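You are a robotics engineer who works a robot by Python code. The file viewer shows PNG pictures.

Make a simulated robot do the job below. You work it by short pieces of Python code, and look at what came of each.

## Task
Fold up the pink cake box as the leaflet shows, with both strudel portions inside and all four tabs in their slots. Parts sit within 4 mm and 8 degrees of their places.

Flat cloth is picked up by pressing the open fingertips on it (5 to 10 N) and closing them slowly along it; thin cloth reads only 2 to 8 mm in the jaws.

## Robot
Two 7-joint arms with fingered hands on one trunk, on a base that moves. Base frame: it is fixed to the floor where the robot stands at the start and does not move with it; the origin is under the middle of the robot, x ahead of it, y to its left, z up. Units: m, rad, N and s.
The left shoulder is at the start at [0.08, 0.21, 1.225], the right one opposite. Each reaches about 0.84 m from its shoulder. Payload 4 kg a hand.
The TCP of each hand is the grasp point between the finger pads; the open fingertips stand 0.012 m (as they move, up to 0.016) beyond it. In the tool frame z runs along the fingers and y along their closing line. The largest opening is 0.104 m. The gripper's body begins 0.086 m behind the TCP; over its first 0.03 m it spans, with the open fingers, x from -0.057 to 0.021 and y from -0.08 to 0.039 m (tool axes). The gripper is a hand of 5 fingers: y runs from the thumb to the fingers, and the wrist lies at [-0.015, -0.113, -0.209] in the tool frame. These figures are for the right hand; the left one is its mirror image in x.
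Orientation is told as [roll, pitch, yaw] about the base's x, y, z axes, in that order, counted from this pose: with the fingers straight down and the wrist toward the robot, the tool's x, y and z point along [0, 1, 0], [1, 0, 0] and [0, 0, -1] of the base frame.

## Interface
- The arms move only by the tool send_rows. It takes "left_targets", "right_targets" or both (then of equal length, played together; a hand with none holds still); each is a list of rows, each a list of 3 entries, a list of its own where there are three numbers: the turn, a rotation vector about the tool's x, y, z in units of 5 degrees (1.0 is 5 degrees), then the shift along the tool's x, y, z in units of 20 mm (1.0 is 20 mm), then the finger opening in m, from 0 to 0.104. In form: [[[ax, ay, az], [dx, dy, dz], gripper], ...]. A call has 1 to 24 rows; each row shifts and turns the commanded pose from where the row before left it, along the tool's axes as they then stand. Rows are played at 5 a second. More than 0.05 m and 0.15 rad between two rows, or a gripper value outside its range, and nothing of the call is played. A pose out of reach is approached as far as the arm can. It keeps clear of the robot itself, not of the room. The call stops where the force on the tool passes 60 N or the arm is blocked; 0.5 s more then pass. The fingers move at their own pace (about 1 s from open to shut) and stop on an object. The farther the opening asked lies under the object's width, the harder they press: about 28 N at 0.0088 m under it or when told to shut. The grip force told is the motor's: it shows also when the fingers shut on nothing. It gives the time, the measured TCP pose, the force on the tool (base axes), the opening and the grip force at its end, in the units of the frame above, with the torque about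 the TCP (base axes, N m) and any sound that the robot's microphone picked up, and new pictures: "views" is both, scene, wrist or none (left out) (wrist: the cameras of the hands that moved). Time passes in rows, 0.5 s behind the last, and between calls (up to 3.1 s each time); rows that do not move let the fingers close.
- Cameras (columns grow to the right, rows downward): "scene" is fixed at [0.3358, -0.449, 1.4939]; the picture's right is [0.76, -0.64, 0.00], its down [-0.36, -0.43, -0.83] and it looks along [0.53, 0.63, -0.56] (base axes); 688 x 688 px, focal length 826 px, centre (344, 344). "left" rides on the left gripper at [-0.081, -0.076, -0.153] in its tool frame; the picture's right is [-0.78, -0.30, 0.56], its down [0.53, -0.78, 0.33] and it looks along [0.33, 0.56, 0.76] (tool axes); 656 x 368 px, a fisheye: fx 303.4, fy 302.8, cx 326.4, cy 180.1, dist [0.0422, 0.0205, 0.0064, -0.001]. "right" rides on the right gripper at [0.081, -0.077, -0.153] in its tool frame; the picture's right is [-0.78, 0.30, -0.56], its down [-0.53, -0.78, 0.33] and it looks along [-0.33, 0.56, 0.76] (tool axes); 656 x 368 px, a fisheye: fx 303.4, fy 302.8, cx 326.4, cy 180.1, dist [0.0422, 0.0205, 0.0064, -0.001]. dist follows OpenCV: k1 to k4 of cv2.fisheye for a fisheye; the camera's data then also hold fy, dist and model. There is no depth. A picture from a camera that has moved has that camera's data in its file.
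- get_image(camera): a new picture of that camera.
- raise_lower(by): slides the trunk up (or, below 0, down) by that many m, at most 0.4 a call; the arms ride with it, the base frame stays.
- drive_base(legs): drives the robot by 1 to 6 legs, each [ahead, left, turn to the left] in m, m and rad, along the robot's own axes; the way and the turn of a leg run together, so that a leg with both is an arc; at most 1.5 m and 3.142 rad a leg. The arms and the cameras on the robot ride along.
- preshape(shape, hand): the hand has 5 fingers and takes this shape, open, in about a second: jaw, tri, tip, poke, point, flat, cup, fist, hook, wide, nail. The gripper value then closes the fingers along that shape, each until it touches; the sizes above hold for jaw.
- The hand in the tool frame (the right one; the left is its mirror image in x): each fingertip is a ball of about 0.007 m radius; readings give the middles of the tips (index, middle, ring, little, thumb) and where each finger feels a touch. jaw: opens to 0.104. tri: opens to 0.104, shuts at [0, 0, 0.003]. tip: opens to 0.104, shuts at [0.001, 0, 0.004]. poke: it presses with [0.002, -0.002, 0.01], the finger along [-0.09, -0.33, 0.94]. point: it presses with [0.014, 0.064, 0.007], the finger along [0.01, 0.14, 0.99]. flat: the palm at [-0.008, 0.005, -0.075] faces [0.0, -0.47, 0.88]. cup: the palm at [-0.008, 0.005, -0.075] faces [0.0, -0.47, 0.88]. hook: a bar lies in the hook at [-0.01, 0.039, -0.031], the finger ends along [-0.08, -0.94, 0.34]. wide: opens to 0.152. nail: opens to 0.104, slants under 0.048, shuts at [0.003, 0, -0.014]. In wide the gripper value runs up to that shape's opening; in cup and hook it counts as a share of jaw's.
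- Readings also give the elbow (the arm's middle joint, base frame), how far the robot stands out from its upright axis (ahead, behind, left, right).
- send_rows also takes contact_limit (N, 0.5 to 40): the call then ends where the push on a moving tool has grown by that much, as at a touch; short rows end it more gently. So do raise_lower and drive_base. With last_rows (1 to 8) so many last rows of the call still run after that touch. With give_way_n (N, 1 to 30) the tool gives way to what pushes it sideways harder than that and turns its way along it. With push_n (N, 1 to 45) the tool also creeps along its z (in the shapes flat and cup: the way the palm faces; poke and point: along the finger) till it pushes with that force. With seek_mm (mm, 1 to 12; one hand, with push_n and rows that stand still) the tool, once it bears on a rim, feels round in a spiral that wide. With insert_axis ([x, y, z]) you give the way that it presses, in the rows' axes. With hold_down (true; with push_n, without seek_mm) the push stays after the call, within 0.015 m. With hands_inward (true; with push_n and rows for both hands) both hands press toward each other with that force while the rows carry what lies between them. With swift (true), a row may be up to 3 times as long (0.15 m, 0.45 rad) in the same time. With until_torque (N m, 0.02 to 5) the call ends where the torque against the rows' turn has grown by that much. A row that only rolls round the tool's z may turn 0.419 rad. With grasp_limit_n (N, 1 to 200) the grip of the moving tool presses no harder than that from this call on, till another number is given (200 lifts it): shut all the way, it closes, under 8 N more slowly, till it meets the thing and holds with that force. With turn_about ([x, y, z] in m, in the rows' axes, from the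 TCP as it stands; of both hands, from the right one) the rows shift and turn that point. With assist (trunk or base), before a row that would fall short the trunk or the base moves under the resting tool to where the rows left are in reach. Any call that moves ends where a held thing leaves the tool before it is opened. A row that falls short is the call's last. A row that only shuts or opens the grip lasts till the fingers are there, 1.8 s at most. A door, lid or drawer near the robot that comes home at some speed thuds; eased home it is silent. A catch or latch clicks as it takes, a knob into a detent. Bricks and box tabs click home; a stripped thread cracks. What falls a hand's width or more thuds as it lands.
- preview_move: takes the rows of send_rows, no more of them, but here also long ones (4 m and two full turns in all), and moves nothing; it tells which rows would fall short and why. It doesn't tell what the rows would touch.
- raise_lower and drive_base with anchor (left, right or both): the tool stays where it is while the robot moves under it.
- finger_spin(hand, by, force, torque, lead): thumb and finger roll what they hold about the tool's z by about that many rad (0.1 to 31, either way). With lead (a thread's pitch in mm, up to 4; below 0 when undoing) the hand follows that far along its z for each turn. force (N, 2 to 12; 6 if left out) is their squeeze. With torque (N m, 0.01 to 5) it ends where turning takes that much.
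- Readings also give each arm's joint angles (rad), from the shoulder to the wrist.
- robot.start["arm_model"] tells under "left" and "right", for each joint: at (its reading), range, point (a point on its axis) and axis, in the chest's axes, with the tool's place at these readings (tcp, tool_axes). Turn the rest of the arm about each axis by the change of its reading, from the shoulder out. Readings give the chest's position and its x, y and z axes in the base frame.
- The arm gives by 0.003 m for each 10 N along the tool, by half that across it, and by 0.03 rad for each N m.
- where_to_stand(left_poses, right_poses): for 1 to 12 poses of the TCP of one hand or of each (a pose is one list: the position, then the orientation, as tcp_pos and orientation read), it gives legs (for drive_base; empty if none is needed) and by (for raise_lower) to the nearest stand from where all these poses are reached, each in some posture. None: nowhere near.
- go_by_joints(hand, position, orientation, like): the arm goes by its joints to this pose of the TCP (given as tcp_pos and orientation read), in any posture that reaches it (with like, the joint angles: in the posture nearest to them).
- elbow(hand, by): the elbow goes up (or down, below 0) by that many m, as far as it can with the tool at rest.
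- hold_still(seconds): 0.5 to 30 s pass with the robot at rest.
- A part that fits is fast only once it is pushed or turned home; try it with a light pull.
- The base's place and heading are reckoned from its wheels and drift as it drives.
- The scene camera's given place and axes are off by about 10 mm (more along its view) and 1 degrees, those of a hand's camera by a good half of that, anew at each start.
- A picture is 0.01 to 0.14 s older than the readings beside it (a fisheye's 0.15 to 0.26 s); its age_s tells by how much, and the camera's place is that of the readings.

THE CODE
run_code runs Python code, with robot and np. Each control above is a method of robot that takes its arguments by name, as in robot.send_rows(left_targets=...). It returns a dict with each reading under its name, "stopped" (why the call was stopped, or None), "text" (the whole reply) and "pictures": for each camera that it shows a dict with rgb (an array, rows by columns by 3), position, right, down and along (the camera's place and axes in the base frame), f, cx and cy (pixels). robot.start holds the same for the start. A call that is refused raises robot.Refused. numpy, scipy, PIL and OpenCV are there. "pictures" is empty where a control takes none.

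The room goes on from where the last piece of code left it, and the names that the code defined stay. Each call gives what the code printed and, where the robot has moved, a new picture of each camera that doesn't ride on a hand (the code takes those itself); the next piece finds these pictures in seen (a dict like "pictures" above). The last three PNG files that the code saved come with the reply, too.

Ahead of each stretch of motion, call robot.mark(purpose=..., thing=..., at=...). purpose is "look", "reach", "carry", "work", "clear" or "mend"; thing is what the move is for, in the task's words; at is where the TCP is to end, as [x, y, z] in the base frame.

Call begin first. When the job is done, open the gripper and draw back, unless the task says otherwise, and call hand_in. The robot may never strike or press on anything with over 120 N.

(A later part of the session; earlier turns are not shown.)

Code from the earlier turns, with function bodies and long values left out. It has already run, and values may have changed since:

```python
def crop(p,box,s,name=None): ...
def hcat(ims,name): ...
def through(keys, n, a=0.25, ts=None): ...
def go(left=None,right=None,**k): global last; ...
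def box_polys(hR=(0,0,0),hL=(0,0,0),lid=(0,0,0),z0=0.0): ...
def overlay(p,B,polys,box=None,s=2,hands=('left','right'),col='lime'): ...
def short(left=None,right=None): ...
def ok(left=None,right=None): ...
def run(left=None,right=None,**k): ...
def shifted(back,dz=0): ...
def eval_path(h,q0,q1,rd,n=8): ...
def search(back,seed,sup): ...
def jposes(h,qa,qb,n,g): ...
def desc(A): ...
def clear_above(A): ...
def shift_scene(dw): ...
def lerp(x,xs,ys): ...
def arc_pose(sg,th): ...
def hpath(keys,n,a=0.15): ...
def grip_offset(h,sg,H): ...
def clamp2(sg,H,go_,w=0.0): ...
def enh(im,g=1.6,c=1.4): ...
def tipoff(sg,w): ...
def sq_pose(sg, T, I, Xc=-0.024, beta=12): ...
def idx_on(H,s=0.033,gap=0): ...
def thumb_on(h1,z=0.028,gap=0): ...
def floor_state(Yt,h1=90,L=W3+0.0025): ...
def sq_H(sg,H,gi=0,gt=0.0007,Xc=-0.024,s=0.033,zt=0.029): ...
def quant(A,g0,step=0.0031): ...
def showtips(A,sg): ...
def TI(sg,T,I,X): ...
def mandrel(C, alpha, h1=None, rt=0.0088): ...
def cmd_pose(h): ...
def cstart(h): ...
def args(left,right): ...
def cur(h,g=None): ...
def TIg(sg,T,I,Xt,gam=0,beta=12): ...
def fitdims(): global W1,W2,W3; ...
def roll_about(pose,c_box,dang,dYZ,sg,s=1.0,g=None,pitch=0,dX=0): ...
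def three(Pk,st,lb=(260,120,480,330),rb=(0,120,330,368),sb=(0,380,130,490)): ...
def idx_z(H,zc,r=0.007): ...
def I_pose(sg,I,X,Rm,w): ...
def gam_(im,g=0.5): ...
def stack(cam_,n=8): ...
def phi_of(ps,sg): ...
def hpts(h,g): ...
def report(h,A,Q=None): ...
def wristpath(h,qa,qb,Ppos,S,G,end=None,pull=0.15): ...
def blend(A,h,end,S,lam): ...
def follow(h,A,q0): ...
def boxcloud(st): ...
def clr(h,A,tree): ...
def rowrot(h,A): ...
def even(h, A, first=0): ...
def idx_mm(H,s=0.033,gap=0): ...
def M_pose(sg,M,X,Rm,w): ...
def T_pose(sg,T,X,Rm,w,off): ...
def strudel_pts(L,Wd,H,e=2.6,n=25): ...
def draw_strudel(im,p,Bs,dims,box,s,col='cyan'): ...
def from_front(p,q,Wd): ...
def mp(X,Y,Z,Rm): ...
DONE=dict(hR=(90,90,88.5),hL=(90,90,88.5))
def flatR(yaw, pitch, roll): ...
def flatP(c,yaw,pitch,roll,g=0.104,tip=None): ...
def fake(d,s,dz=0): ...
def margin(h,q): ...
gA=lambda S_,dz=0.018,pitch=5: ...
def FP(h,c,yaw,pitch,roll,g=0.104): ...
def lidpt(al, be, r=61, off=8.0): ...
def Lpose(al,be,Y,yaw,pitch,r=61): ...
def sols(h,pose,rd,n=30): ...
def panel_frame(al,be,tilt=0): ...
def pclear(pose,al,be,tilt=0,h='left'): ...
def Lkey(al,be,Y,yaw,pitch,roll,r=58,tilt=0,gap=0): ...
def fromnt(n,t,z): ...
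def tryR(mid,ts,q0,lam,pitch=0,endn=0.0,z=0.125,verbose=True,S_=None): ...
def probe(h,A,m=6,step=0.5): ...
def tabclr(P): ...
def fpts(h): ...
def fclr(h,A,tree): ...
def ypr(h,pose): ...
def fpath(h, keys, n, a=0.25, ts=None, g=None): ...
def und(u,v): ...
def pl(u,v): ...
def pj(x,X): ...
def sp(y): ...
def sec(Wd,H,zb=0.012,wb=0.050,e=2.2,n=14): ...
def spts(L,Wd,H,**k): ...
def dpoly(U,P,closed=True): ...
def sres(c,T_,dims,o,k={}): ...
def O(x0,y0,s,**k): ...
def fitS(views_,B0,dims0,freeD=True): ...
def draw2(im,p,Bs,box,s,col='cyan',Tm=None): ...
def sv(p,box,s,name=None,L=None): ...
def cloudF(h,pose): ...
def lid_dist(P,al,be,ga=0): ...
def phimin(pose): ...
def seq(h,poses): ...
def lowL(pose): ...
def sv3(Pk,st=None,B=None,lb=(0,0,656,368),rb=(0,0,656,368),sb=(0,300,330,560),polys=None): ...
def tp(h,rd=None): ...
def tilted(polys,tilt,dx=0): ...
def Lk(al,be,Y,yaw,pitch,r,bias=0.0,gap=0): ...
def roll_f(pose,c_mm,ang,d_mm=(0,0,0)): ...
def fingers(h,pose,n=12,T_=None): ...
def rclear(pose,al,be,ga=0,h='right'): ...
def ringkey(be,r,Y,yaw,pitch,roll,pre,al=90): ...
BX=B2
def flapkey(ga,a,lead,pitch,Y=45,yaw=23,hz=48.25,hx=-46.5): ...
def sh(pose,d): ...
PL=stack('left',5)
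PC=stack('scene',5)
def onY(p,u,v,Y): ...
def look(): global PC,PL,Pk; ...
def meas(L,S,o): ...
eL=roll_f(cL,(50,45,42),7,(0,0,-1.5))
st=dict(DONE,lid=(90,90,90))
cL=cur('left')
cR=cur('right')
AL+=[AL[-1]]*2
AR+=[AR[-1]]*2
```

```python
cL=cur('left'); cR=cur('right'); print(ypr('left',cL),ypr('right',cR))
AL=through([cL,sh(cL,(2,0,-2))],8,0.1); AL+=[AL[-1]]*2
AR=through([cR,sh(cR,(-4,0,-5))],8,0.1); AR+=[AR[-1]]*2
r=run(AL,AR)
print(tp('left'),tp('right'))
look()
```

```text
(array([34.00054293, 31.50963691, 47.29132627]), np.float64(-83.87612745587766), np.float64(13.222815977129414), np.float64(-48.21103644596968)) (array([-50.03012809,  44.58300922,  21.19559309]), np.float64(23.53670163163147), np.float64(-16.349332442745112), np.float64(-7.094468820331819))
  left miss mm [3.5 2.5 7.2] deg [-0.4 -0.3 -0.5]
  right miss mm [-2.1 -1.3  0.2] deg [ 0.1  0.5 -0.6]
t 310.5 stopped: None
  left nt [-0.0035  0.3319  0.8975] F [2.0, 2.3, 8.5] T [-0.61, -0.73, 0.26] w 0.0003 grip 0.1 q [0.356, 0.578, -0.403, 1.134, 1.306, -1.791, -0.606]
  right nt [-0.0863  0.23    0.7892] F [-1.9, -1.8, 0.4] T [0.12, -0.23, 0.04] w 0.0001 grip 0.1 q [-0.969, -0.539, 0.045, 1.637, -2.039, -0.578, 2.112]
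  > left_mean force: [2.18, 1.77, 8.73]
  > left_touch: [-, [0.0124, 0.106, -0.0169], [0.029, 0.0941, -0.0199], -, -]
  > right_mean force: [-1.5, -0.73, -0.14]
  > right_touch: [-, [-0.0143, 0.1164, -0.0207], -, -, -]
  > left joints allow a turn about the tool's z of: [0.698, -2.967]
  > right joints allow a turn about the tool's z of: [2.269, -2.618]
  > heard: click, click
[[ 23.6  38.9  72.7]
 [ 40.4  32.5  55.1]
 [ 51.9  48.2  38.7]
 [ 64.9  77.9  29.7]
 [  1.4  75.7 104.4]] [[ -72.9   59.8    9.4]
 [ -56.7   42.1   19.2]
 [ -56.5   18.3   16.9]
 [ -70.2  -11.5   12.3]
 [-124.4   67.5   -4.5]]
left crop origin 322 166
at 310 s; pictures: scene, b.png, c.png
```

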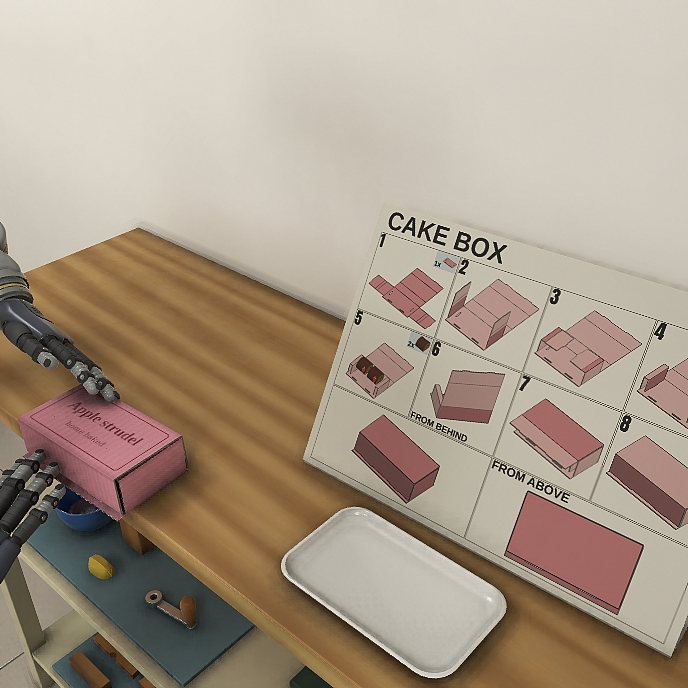

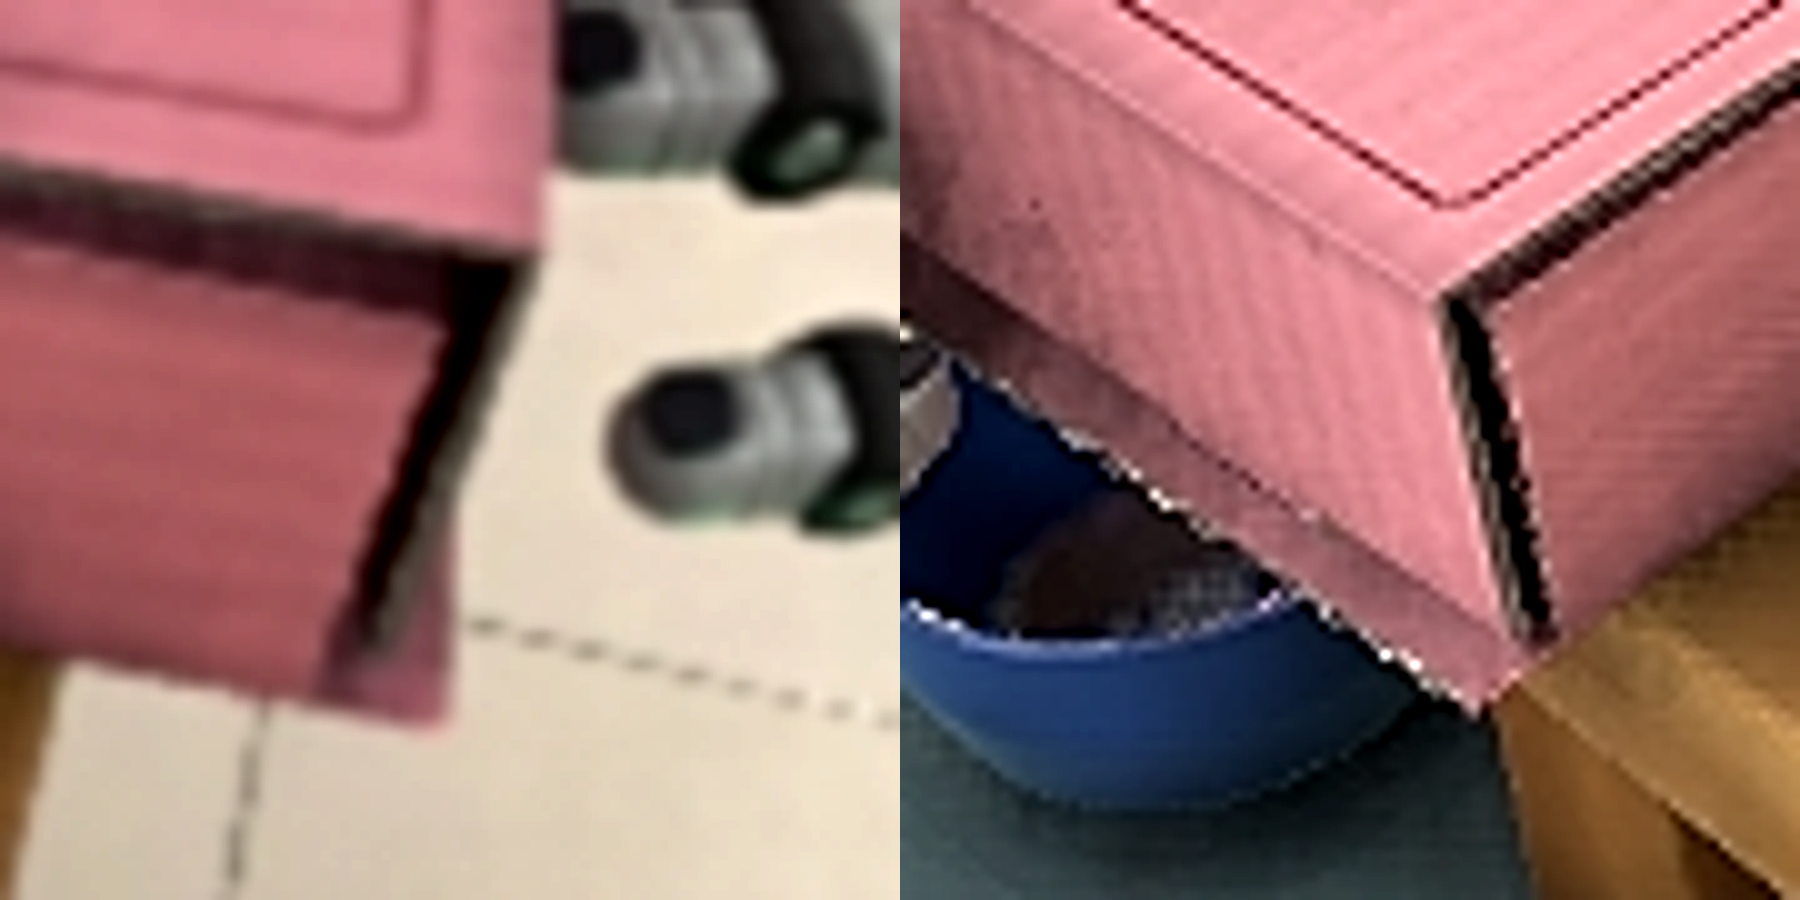

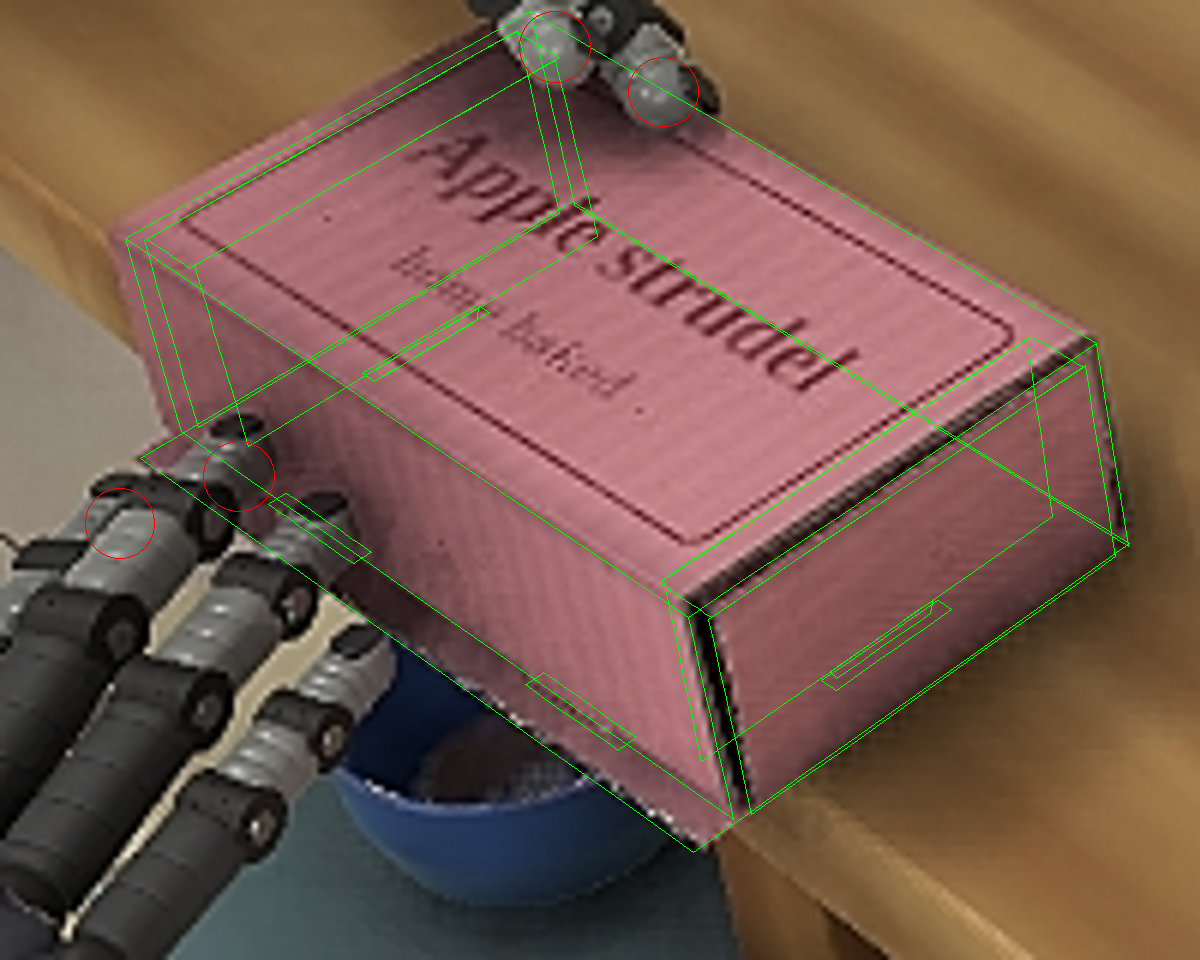

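```python
PL=stack('left',8); PC=stack('scene',8)
meas(dict(lip=(447,738),l3=(365,650),l2=(540,255),w0f=(308,697),w1f=(445,328)),dict(l3=(1517,645,-84),lip=(1480,712,-84),l2=(1438,300,-84),w0f=(1562,640,-85),w1f=(1492,310,-85)),(322,166))
overlay(PL,BX,box_polys(**st),(230,150,420,260),7).save('a.png')
hcat([enh(crop(PC,(80,465,140,530),14),1.1,1.2),enh(crop(PC,(0,400,60,465),14),1.1,1.2)],'b.png')
PR=stack('right',5); hcat([enh(crop(PR,(310,40,450,200),6),1.2,1.2),overlay(PR,BX,box_polys(**st),(310,40,450,200),6)],'c.png')
```

```text
L lip [-56.9  -3.7]
L l3 [-47.9   5.5]
L l2 [-49.4  51.4]
L w0f [-44.9  -2. ]
L w1f [-44.9  42.6]
S l3 [-46.1   3.8]
S lip [-52.   -1.4]
S l2 [-46.3  52.4]
S w0f [-41.5   1.5]
S w1f [-41.2  47.9]
at 310 s; pictures: a.png, b.png, c.png
```

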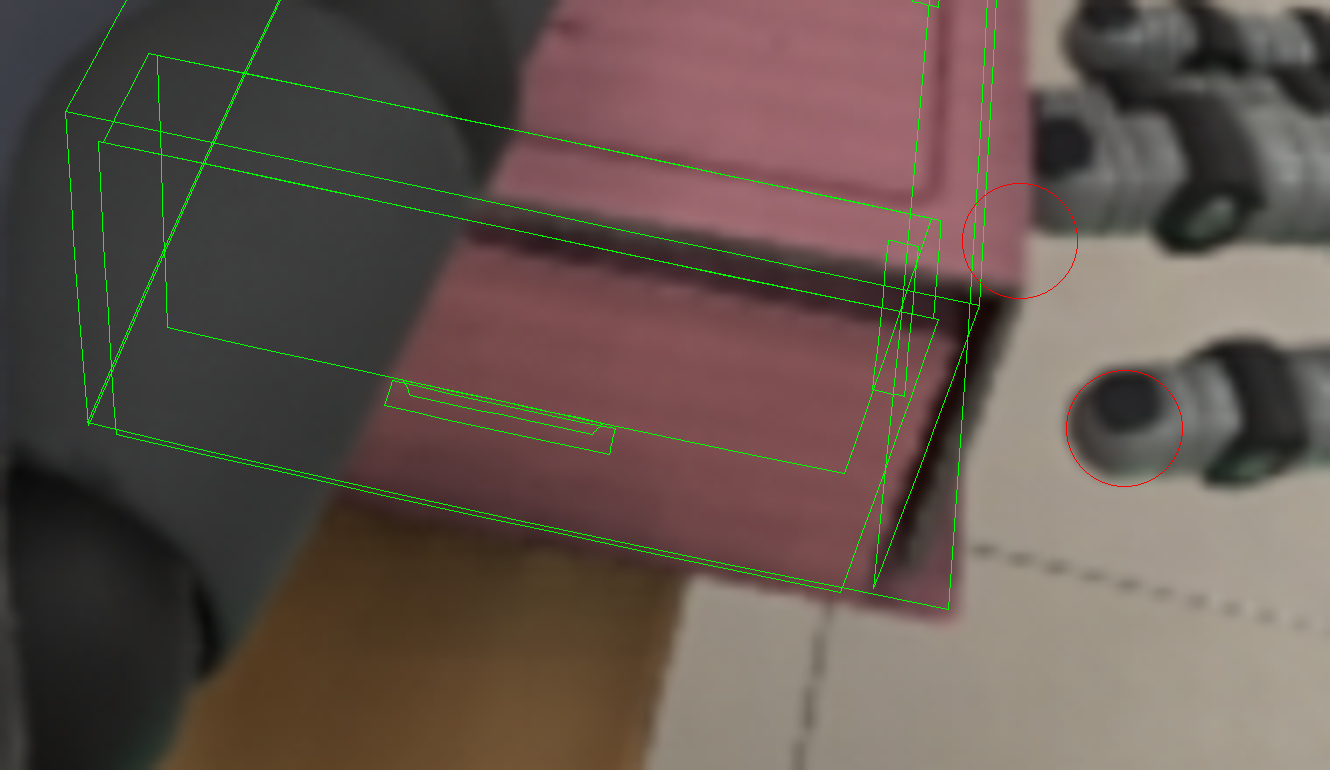

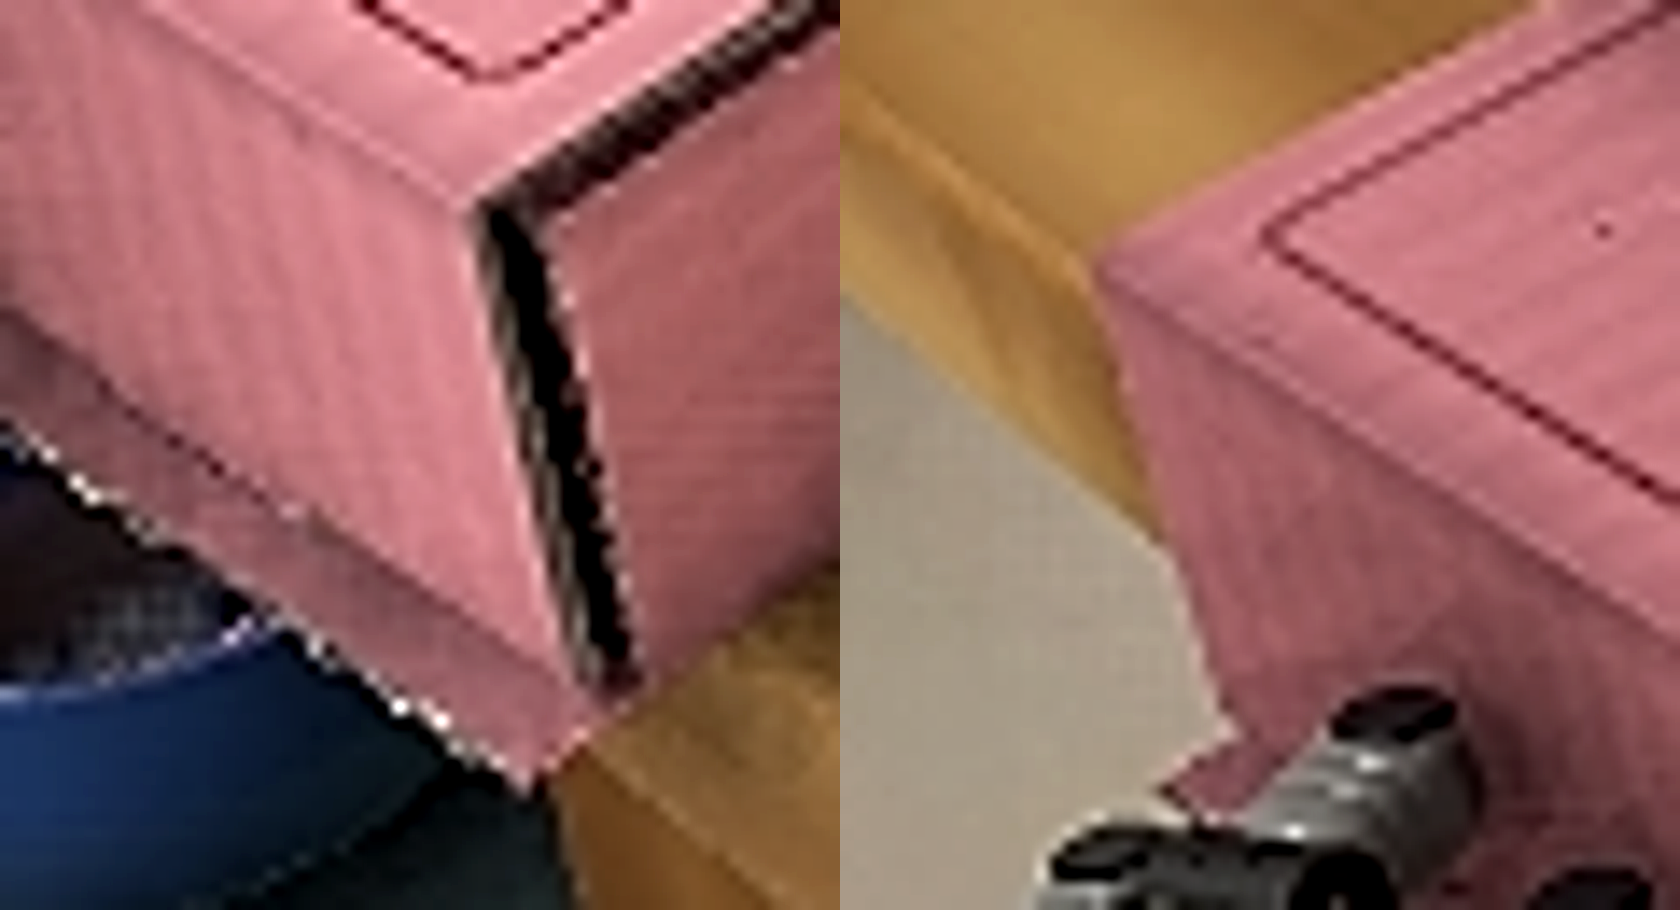

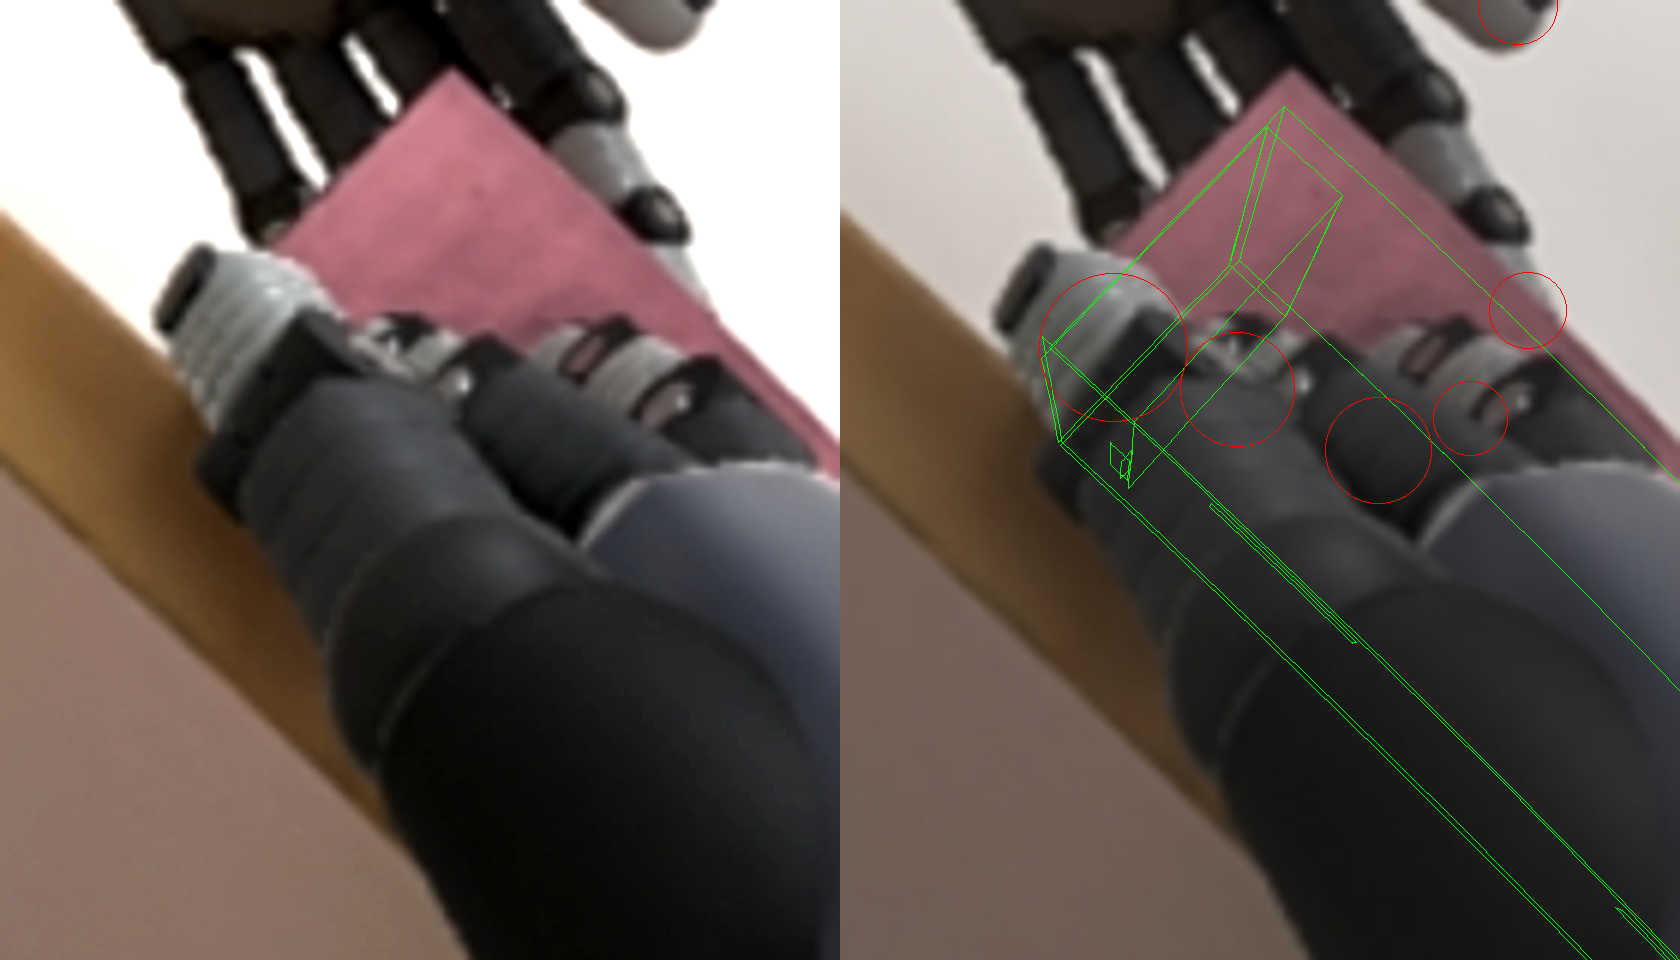

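```python
cL=cur('left'); k0=ypr('left',cL); print(k0)
KL=[k0,(k0[0]+[-2.3,0,1.0],k0[1],k0[2]+1,k0[3]+24),(k0[0]+[-4.6,0,3.0],k0[1],k0[2]+1,k0[3]+46),(k0[0]+[-5.6,0,6.5],k0[1],k0[2]+1,k0[3]+63)]
AL=fpath('left',KL,12,0.2,ts=[0,24,46,63])
for a in AL[::2]+[AL[-1]]: print(fingers('left',a)[0][:,0].round().tolist(),rclear(a,90,89,90,h='left').round())
print(short(left=AL))
```

```text
(array([36.48436597, 31.66640592, 44.83397371]), np.float64(-84.35442778877484), np.float64(12.793927079752892), np.float64(-48.045054710103244))
[[20.0, 38.0, 63.0], [36.0, 32.0, 45.0], [50.0, 46.0, 32.0], [64.0, 76.0, 22.0], [-3.0, 74.0, 95.0]] [ 7. -7. -4. 11. 39. 48.]
[[16.0, 38.0, 60.0], [35.0, 32.0, 45.0], [52.0, 46.0, 36.0], [69.0, 75.0, 29.0], [-11.0, 75.0, 89.0]] [ 4. -7. -2. 14. 32. 49.]
[[12.0, 39.0, 56.0], [34.0, 32.0, 46.0], [53.0, 45.0, 40.0], [72.0, 74.0, 38.0], [-18.0, 76.0, 80.0]] [ 1. -7. -1. 16. 24. 50.]
[[10.0, 40.0, 53.0], [33.0, 32.0, 47.0], [53.0, 44.0, 46.0], [73.0, 72.0, 48.0], [-23.0, 79.0, 71.0]] [-3. -6. -1. 18. 15. 50.]
[[8.0, 41.0, 50.0], [32.0, 32.0, 48.0], [52.0, 43.0, 52.0], [73.0, 70.0, 59.0], [-25.0, 81.0, 62.0]] [-6. -7.  0. 22.  5. 52.]
[[8.0, 42.0, 48.0], [31.0, 32.0, 51.0], [51.0, 42.0, 58.0], [72.0, 67.0, 69.0], [-25.0, 84.0, 55.0]] [-6. -5.  4. 26. -2. 53.]
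[[8.0, 43.0, 48.0], [31.0, 32.0, 51.0], [51.0, 42.0, 59.0], [71.0, 67.0, 72.0], [-25.0, 84.0, 53.0]] [-6. -4.  5. 27. -3. 53.]
(['every row is in reach'], {'left_targets': (np.float64(0.0069), np.float64(0.107))})
at 310 s; pictures: scene
```

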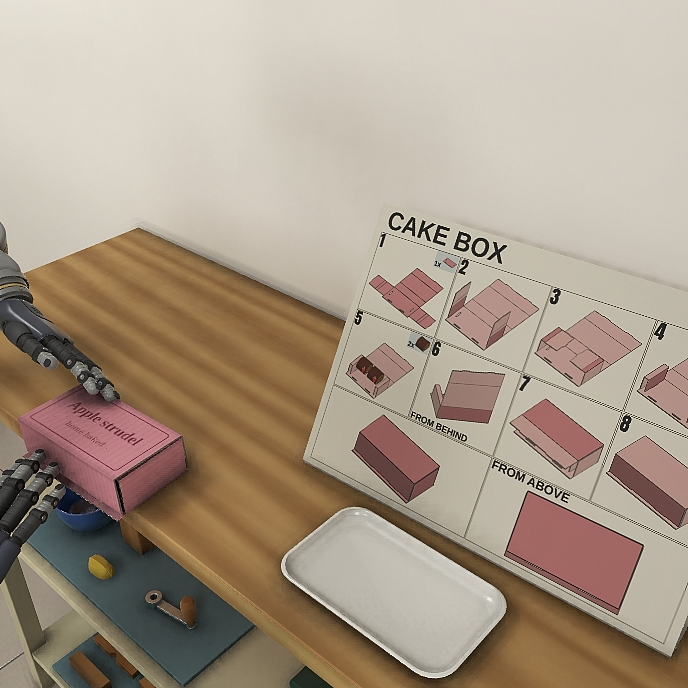

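```python
KL=[k0,(k0[0]+[-2.0,0,0.8],k0[1],k0[2]+1,k0[3]+24),(k0[0]+[-4.2,0,2.0],k0[1],k0[2]+1,k0[3]+45),(k0[0]+[-5.2,0,3.5],k0[1],k0[2]+2,k0[3]+60)]
AL=fpath('left',KL,12,0.2,ts=[0,24,45,60])
robot.mark(purpose='work',thing='lid of the cake box, pressed home',at=[float(x) for x in AL[-1][0]])
r=run(left=AL+[AL[-1]]*2)
print(tp('left'),tp('right'))
look(); overlay(PL,BX,box_polys(**st),(230,20,450,240),5).save('a.png')
```

```text
left miss mm [ 1.4 -0.3  7. ] deg [-0.4  1.1 -0.3]
t 313.8 stopped: None
  left nt [0.0485 0.3472 0.8732] F [1.1, -0.5, 7.7] T [-0.72, -0.1, 0.17] w 0.0003 grip 0.0 q [0.449, 0.421, -0.496, 1.494, 1.035, -1.518, -1.382]
  right nt [-0.0865  0.2297  0.7888] F [-1.9, -0.5, -0.5] T [0.03, -0.15, 0.03] w 0.0001 grip 0.1 q [-0.97, -0.541, 0.047, 1.637, -2.04, -0.578, 2.114]
  > left_mean force: [0.78, 0.27, 7.63]
  > left_touch: [[-0.0129, 0.0963, -0.0205], [0.0123, 0.1039, -0.0127], -, -, -]
  > right_mean force: [-2.0, -0.25, -0.45]
  > right_touch: [-, [-0.0148, 0.1146, -0.0196], -, -, -]
  > left joints allow a turn about the tool's z of: [2.443, -2.967]
[[  9.7  41.1  56.1]
 [ 35.9  32.1  54.7]
 [ 54.5  41.6  62.6]
 [ 73.3  67.4  73.3]
 [-22.9  83.1  62.1]] [[ -73.1   59.6    9. ]
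 [ -55.8   41.8   16.9]
 [ -56.6   18.2   16.5]
 [ -70.3  -11.6   12. ]
 [-124.7   67.3   -4.9]]
left crop origin 342 59
at 314 s; pictures: scene, b.png, c.png, a.png
```

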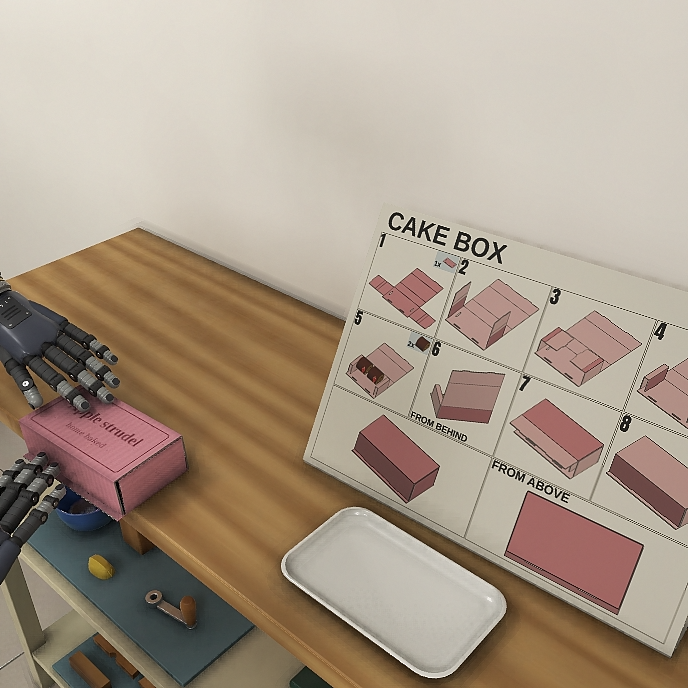

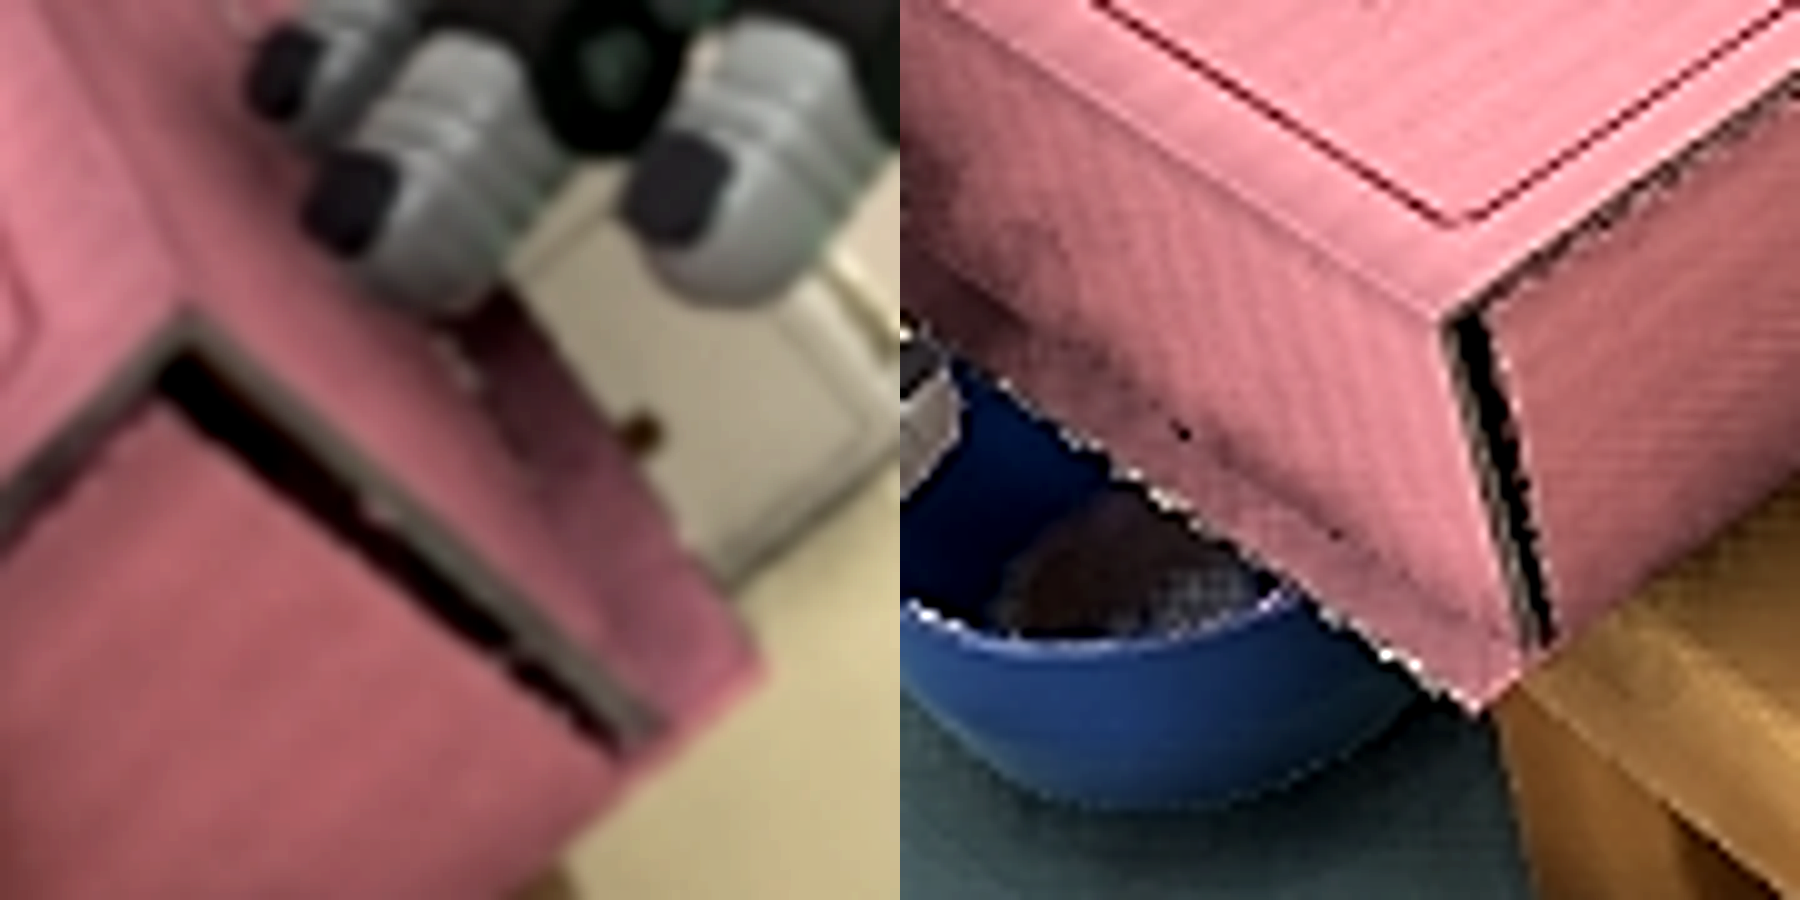

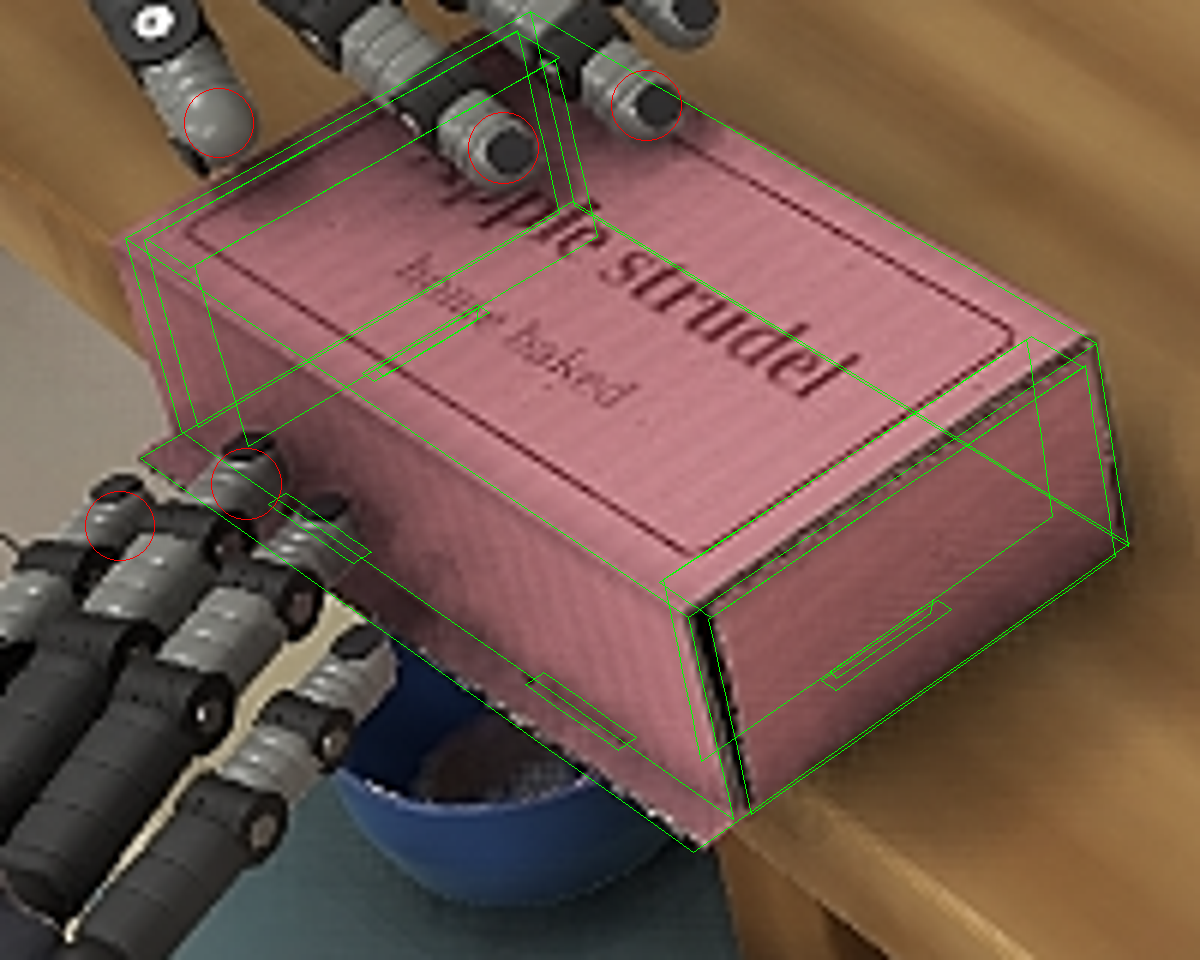

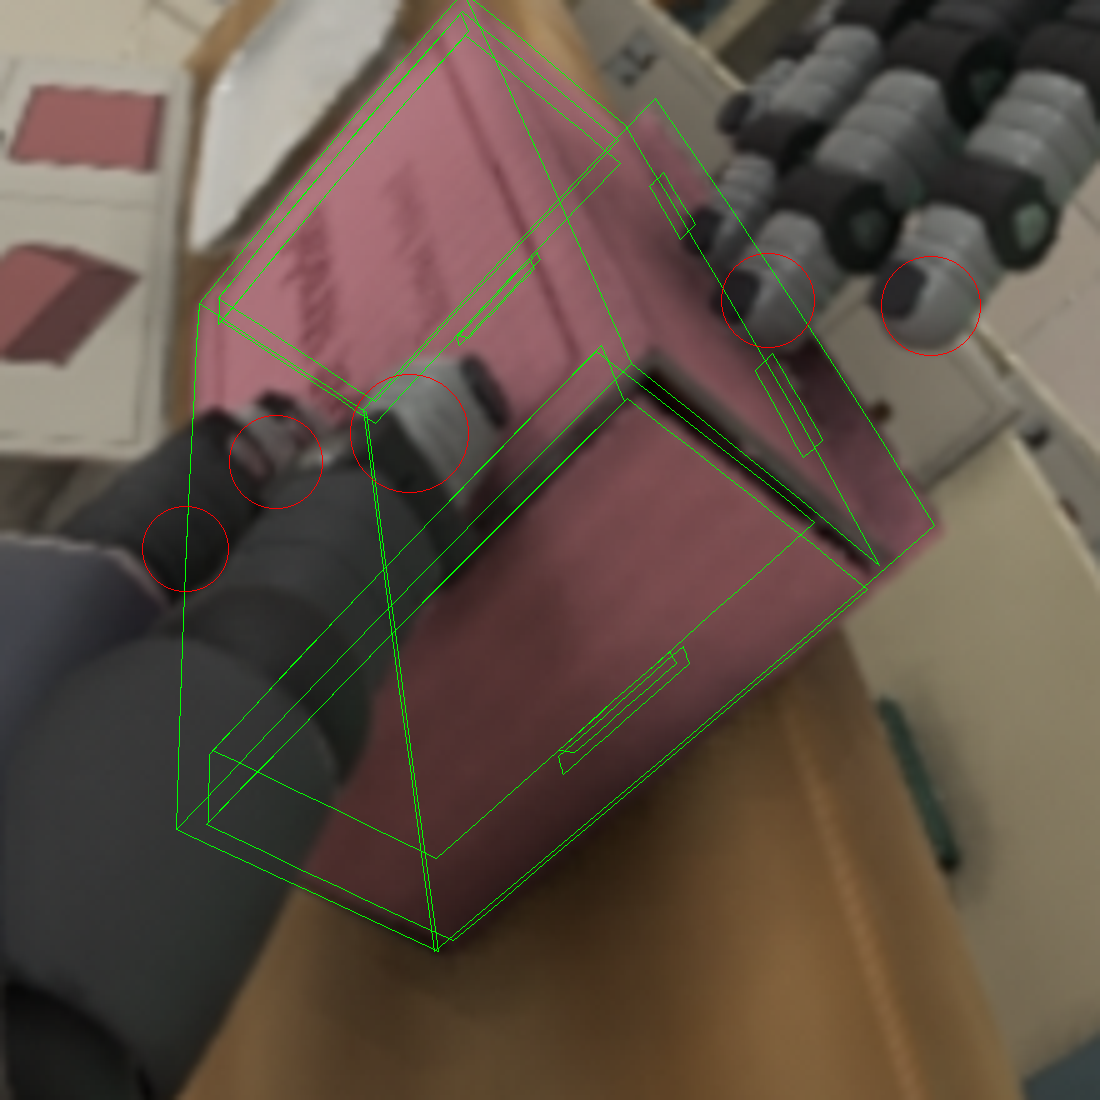

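```python
import inspect
print(tp('left')); print(tp('right'))
print(ypr('left',cur('left')), ypr('right',cur('right')))
print(BX)
```

```text
[[  9.7  41.1  56.1]
 [ 35.9  32.1  54.7]
 [ 54.5  41.6  62.6]
 [ 73.3  67.4  73.3]
 [-22.9  83.1  62.1]]
[[ -73.1   59.6    9. ]
 [ -55.8   41.8   16.9]
 [ -56.6   18.2   16.5]
 [ -70.3  -11.6   12. ]
 [-124.7   67.3   -4.9]]
(array([30.56675714, 31.57452437, 48.08402452]), np.float64(-84.9308772624041), np.float64(14.736485744242614), np.float64(10.800504876725832)) (array([-54.03188488,  44.60228279,  16.20807733]), np.float64(22.965601879150825), np.float64(-15.98055458451103), np.float64(-6.780584055722708))
[0.59742893 0.29416361 0.86142029 0.18200119]
at 314 s; pictures: scene
```

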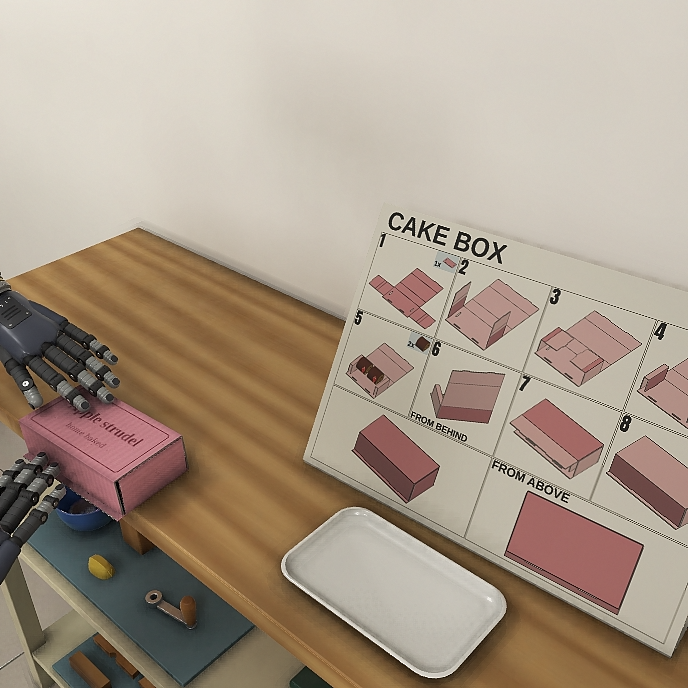

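```python
import dis
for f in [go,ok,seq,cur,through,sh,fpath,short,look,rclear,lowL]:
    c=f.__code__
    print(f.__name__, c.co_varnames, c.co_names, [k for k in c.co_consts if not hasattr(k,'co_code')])
print(cur('left'))
look()
```

```text
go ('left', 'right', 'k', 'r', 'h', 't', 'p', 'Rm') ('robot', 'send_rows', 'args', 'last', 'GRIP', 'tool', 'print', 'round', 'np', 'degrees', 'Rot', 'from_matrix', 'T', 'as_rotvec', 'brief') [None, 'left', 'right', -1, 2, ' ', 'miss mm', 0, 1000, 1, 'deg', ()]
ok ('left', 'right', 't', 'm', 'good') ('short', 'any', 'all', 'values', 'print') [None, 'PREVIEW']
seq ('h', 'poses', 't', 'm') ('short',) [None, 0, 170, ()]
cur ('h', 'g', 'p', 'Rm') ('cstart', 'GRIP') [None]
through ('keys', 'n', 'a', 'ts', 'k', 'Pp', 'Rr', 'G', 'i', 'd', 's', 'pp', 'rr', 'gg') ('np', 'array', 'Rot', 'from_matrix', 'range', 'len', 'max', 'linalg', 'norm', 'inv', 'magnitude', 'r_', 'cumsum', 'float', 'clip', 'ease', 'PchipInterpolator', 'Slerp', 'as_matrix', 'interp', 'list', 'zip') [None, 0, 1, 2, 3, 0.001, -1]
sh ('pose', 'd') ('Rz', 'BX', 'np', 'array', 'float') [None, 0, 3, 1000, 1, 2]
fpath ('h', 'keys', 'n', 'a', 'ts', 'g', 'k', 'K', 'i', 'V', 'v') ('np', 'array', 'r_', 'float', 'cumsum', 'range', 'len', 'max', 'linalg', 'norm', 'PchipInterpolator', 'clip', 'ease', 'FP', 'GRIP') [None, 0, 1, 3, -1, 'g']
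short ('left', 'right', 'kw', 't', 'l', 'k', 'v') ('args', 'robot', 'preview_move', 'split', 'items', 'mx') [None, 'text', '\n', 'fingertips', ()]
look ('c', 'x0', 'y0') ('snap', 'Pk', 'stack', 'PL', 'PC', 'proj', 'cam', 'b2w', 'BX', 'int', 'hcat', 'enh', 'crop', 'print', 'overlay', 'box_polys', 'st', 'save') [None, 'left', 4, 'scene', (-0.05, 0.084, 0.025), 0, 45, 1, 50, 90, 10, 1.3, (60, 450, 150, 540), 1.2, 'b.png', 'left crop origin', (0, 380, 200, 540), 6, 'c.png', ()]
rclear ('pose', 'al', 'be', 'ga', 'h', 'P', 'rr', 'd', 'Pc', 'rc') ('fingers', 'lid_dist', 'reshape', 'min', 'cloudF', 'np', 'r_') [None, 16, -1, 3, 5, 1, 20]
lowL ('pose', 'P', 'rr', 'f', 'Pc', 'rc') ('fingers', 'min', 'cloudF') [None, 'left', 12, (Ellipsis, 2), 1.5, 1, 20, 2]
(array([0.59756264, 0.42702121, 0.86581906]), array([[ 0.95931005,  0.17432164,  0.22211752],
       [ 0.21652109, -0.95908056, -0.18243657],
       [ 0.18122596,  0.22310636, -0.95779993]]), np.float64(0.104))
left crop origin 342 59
at 314 s; pictures: b.png, c.png
```

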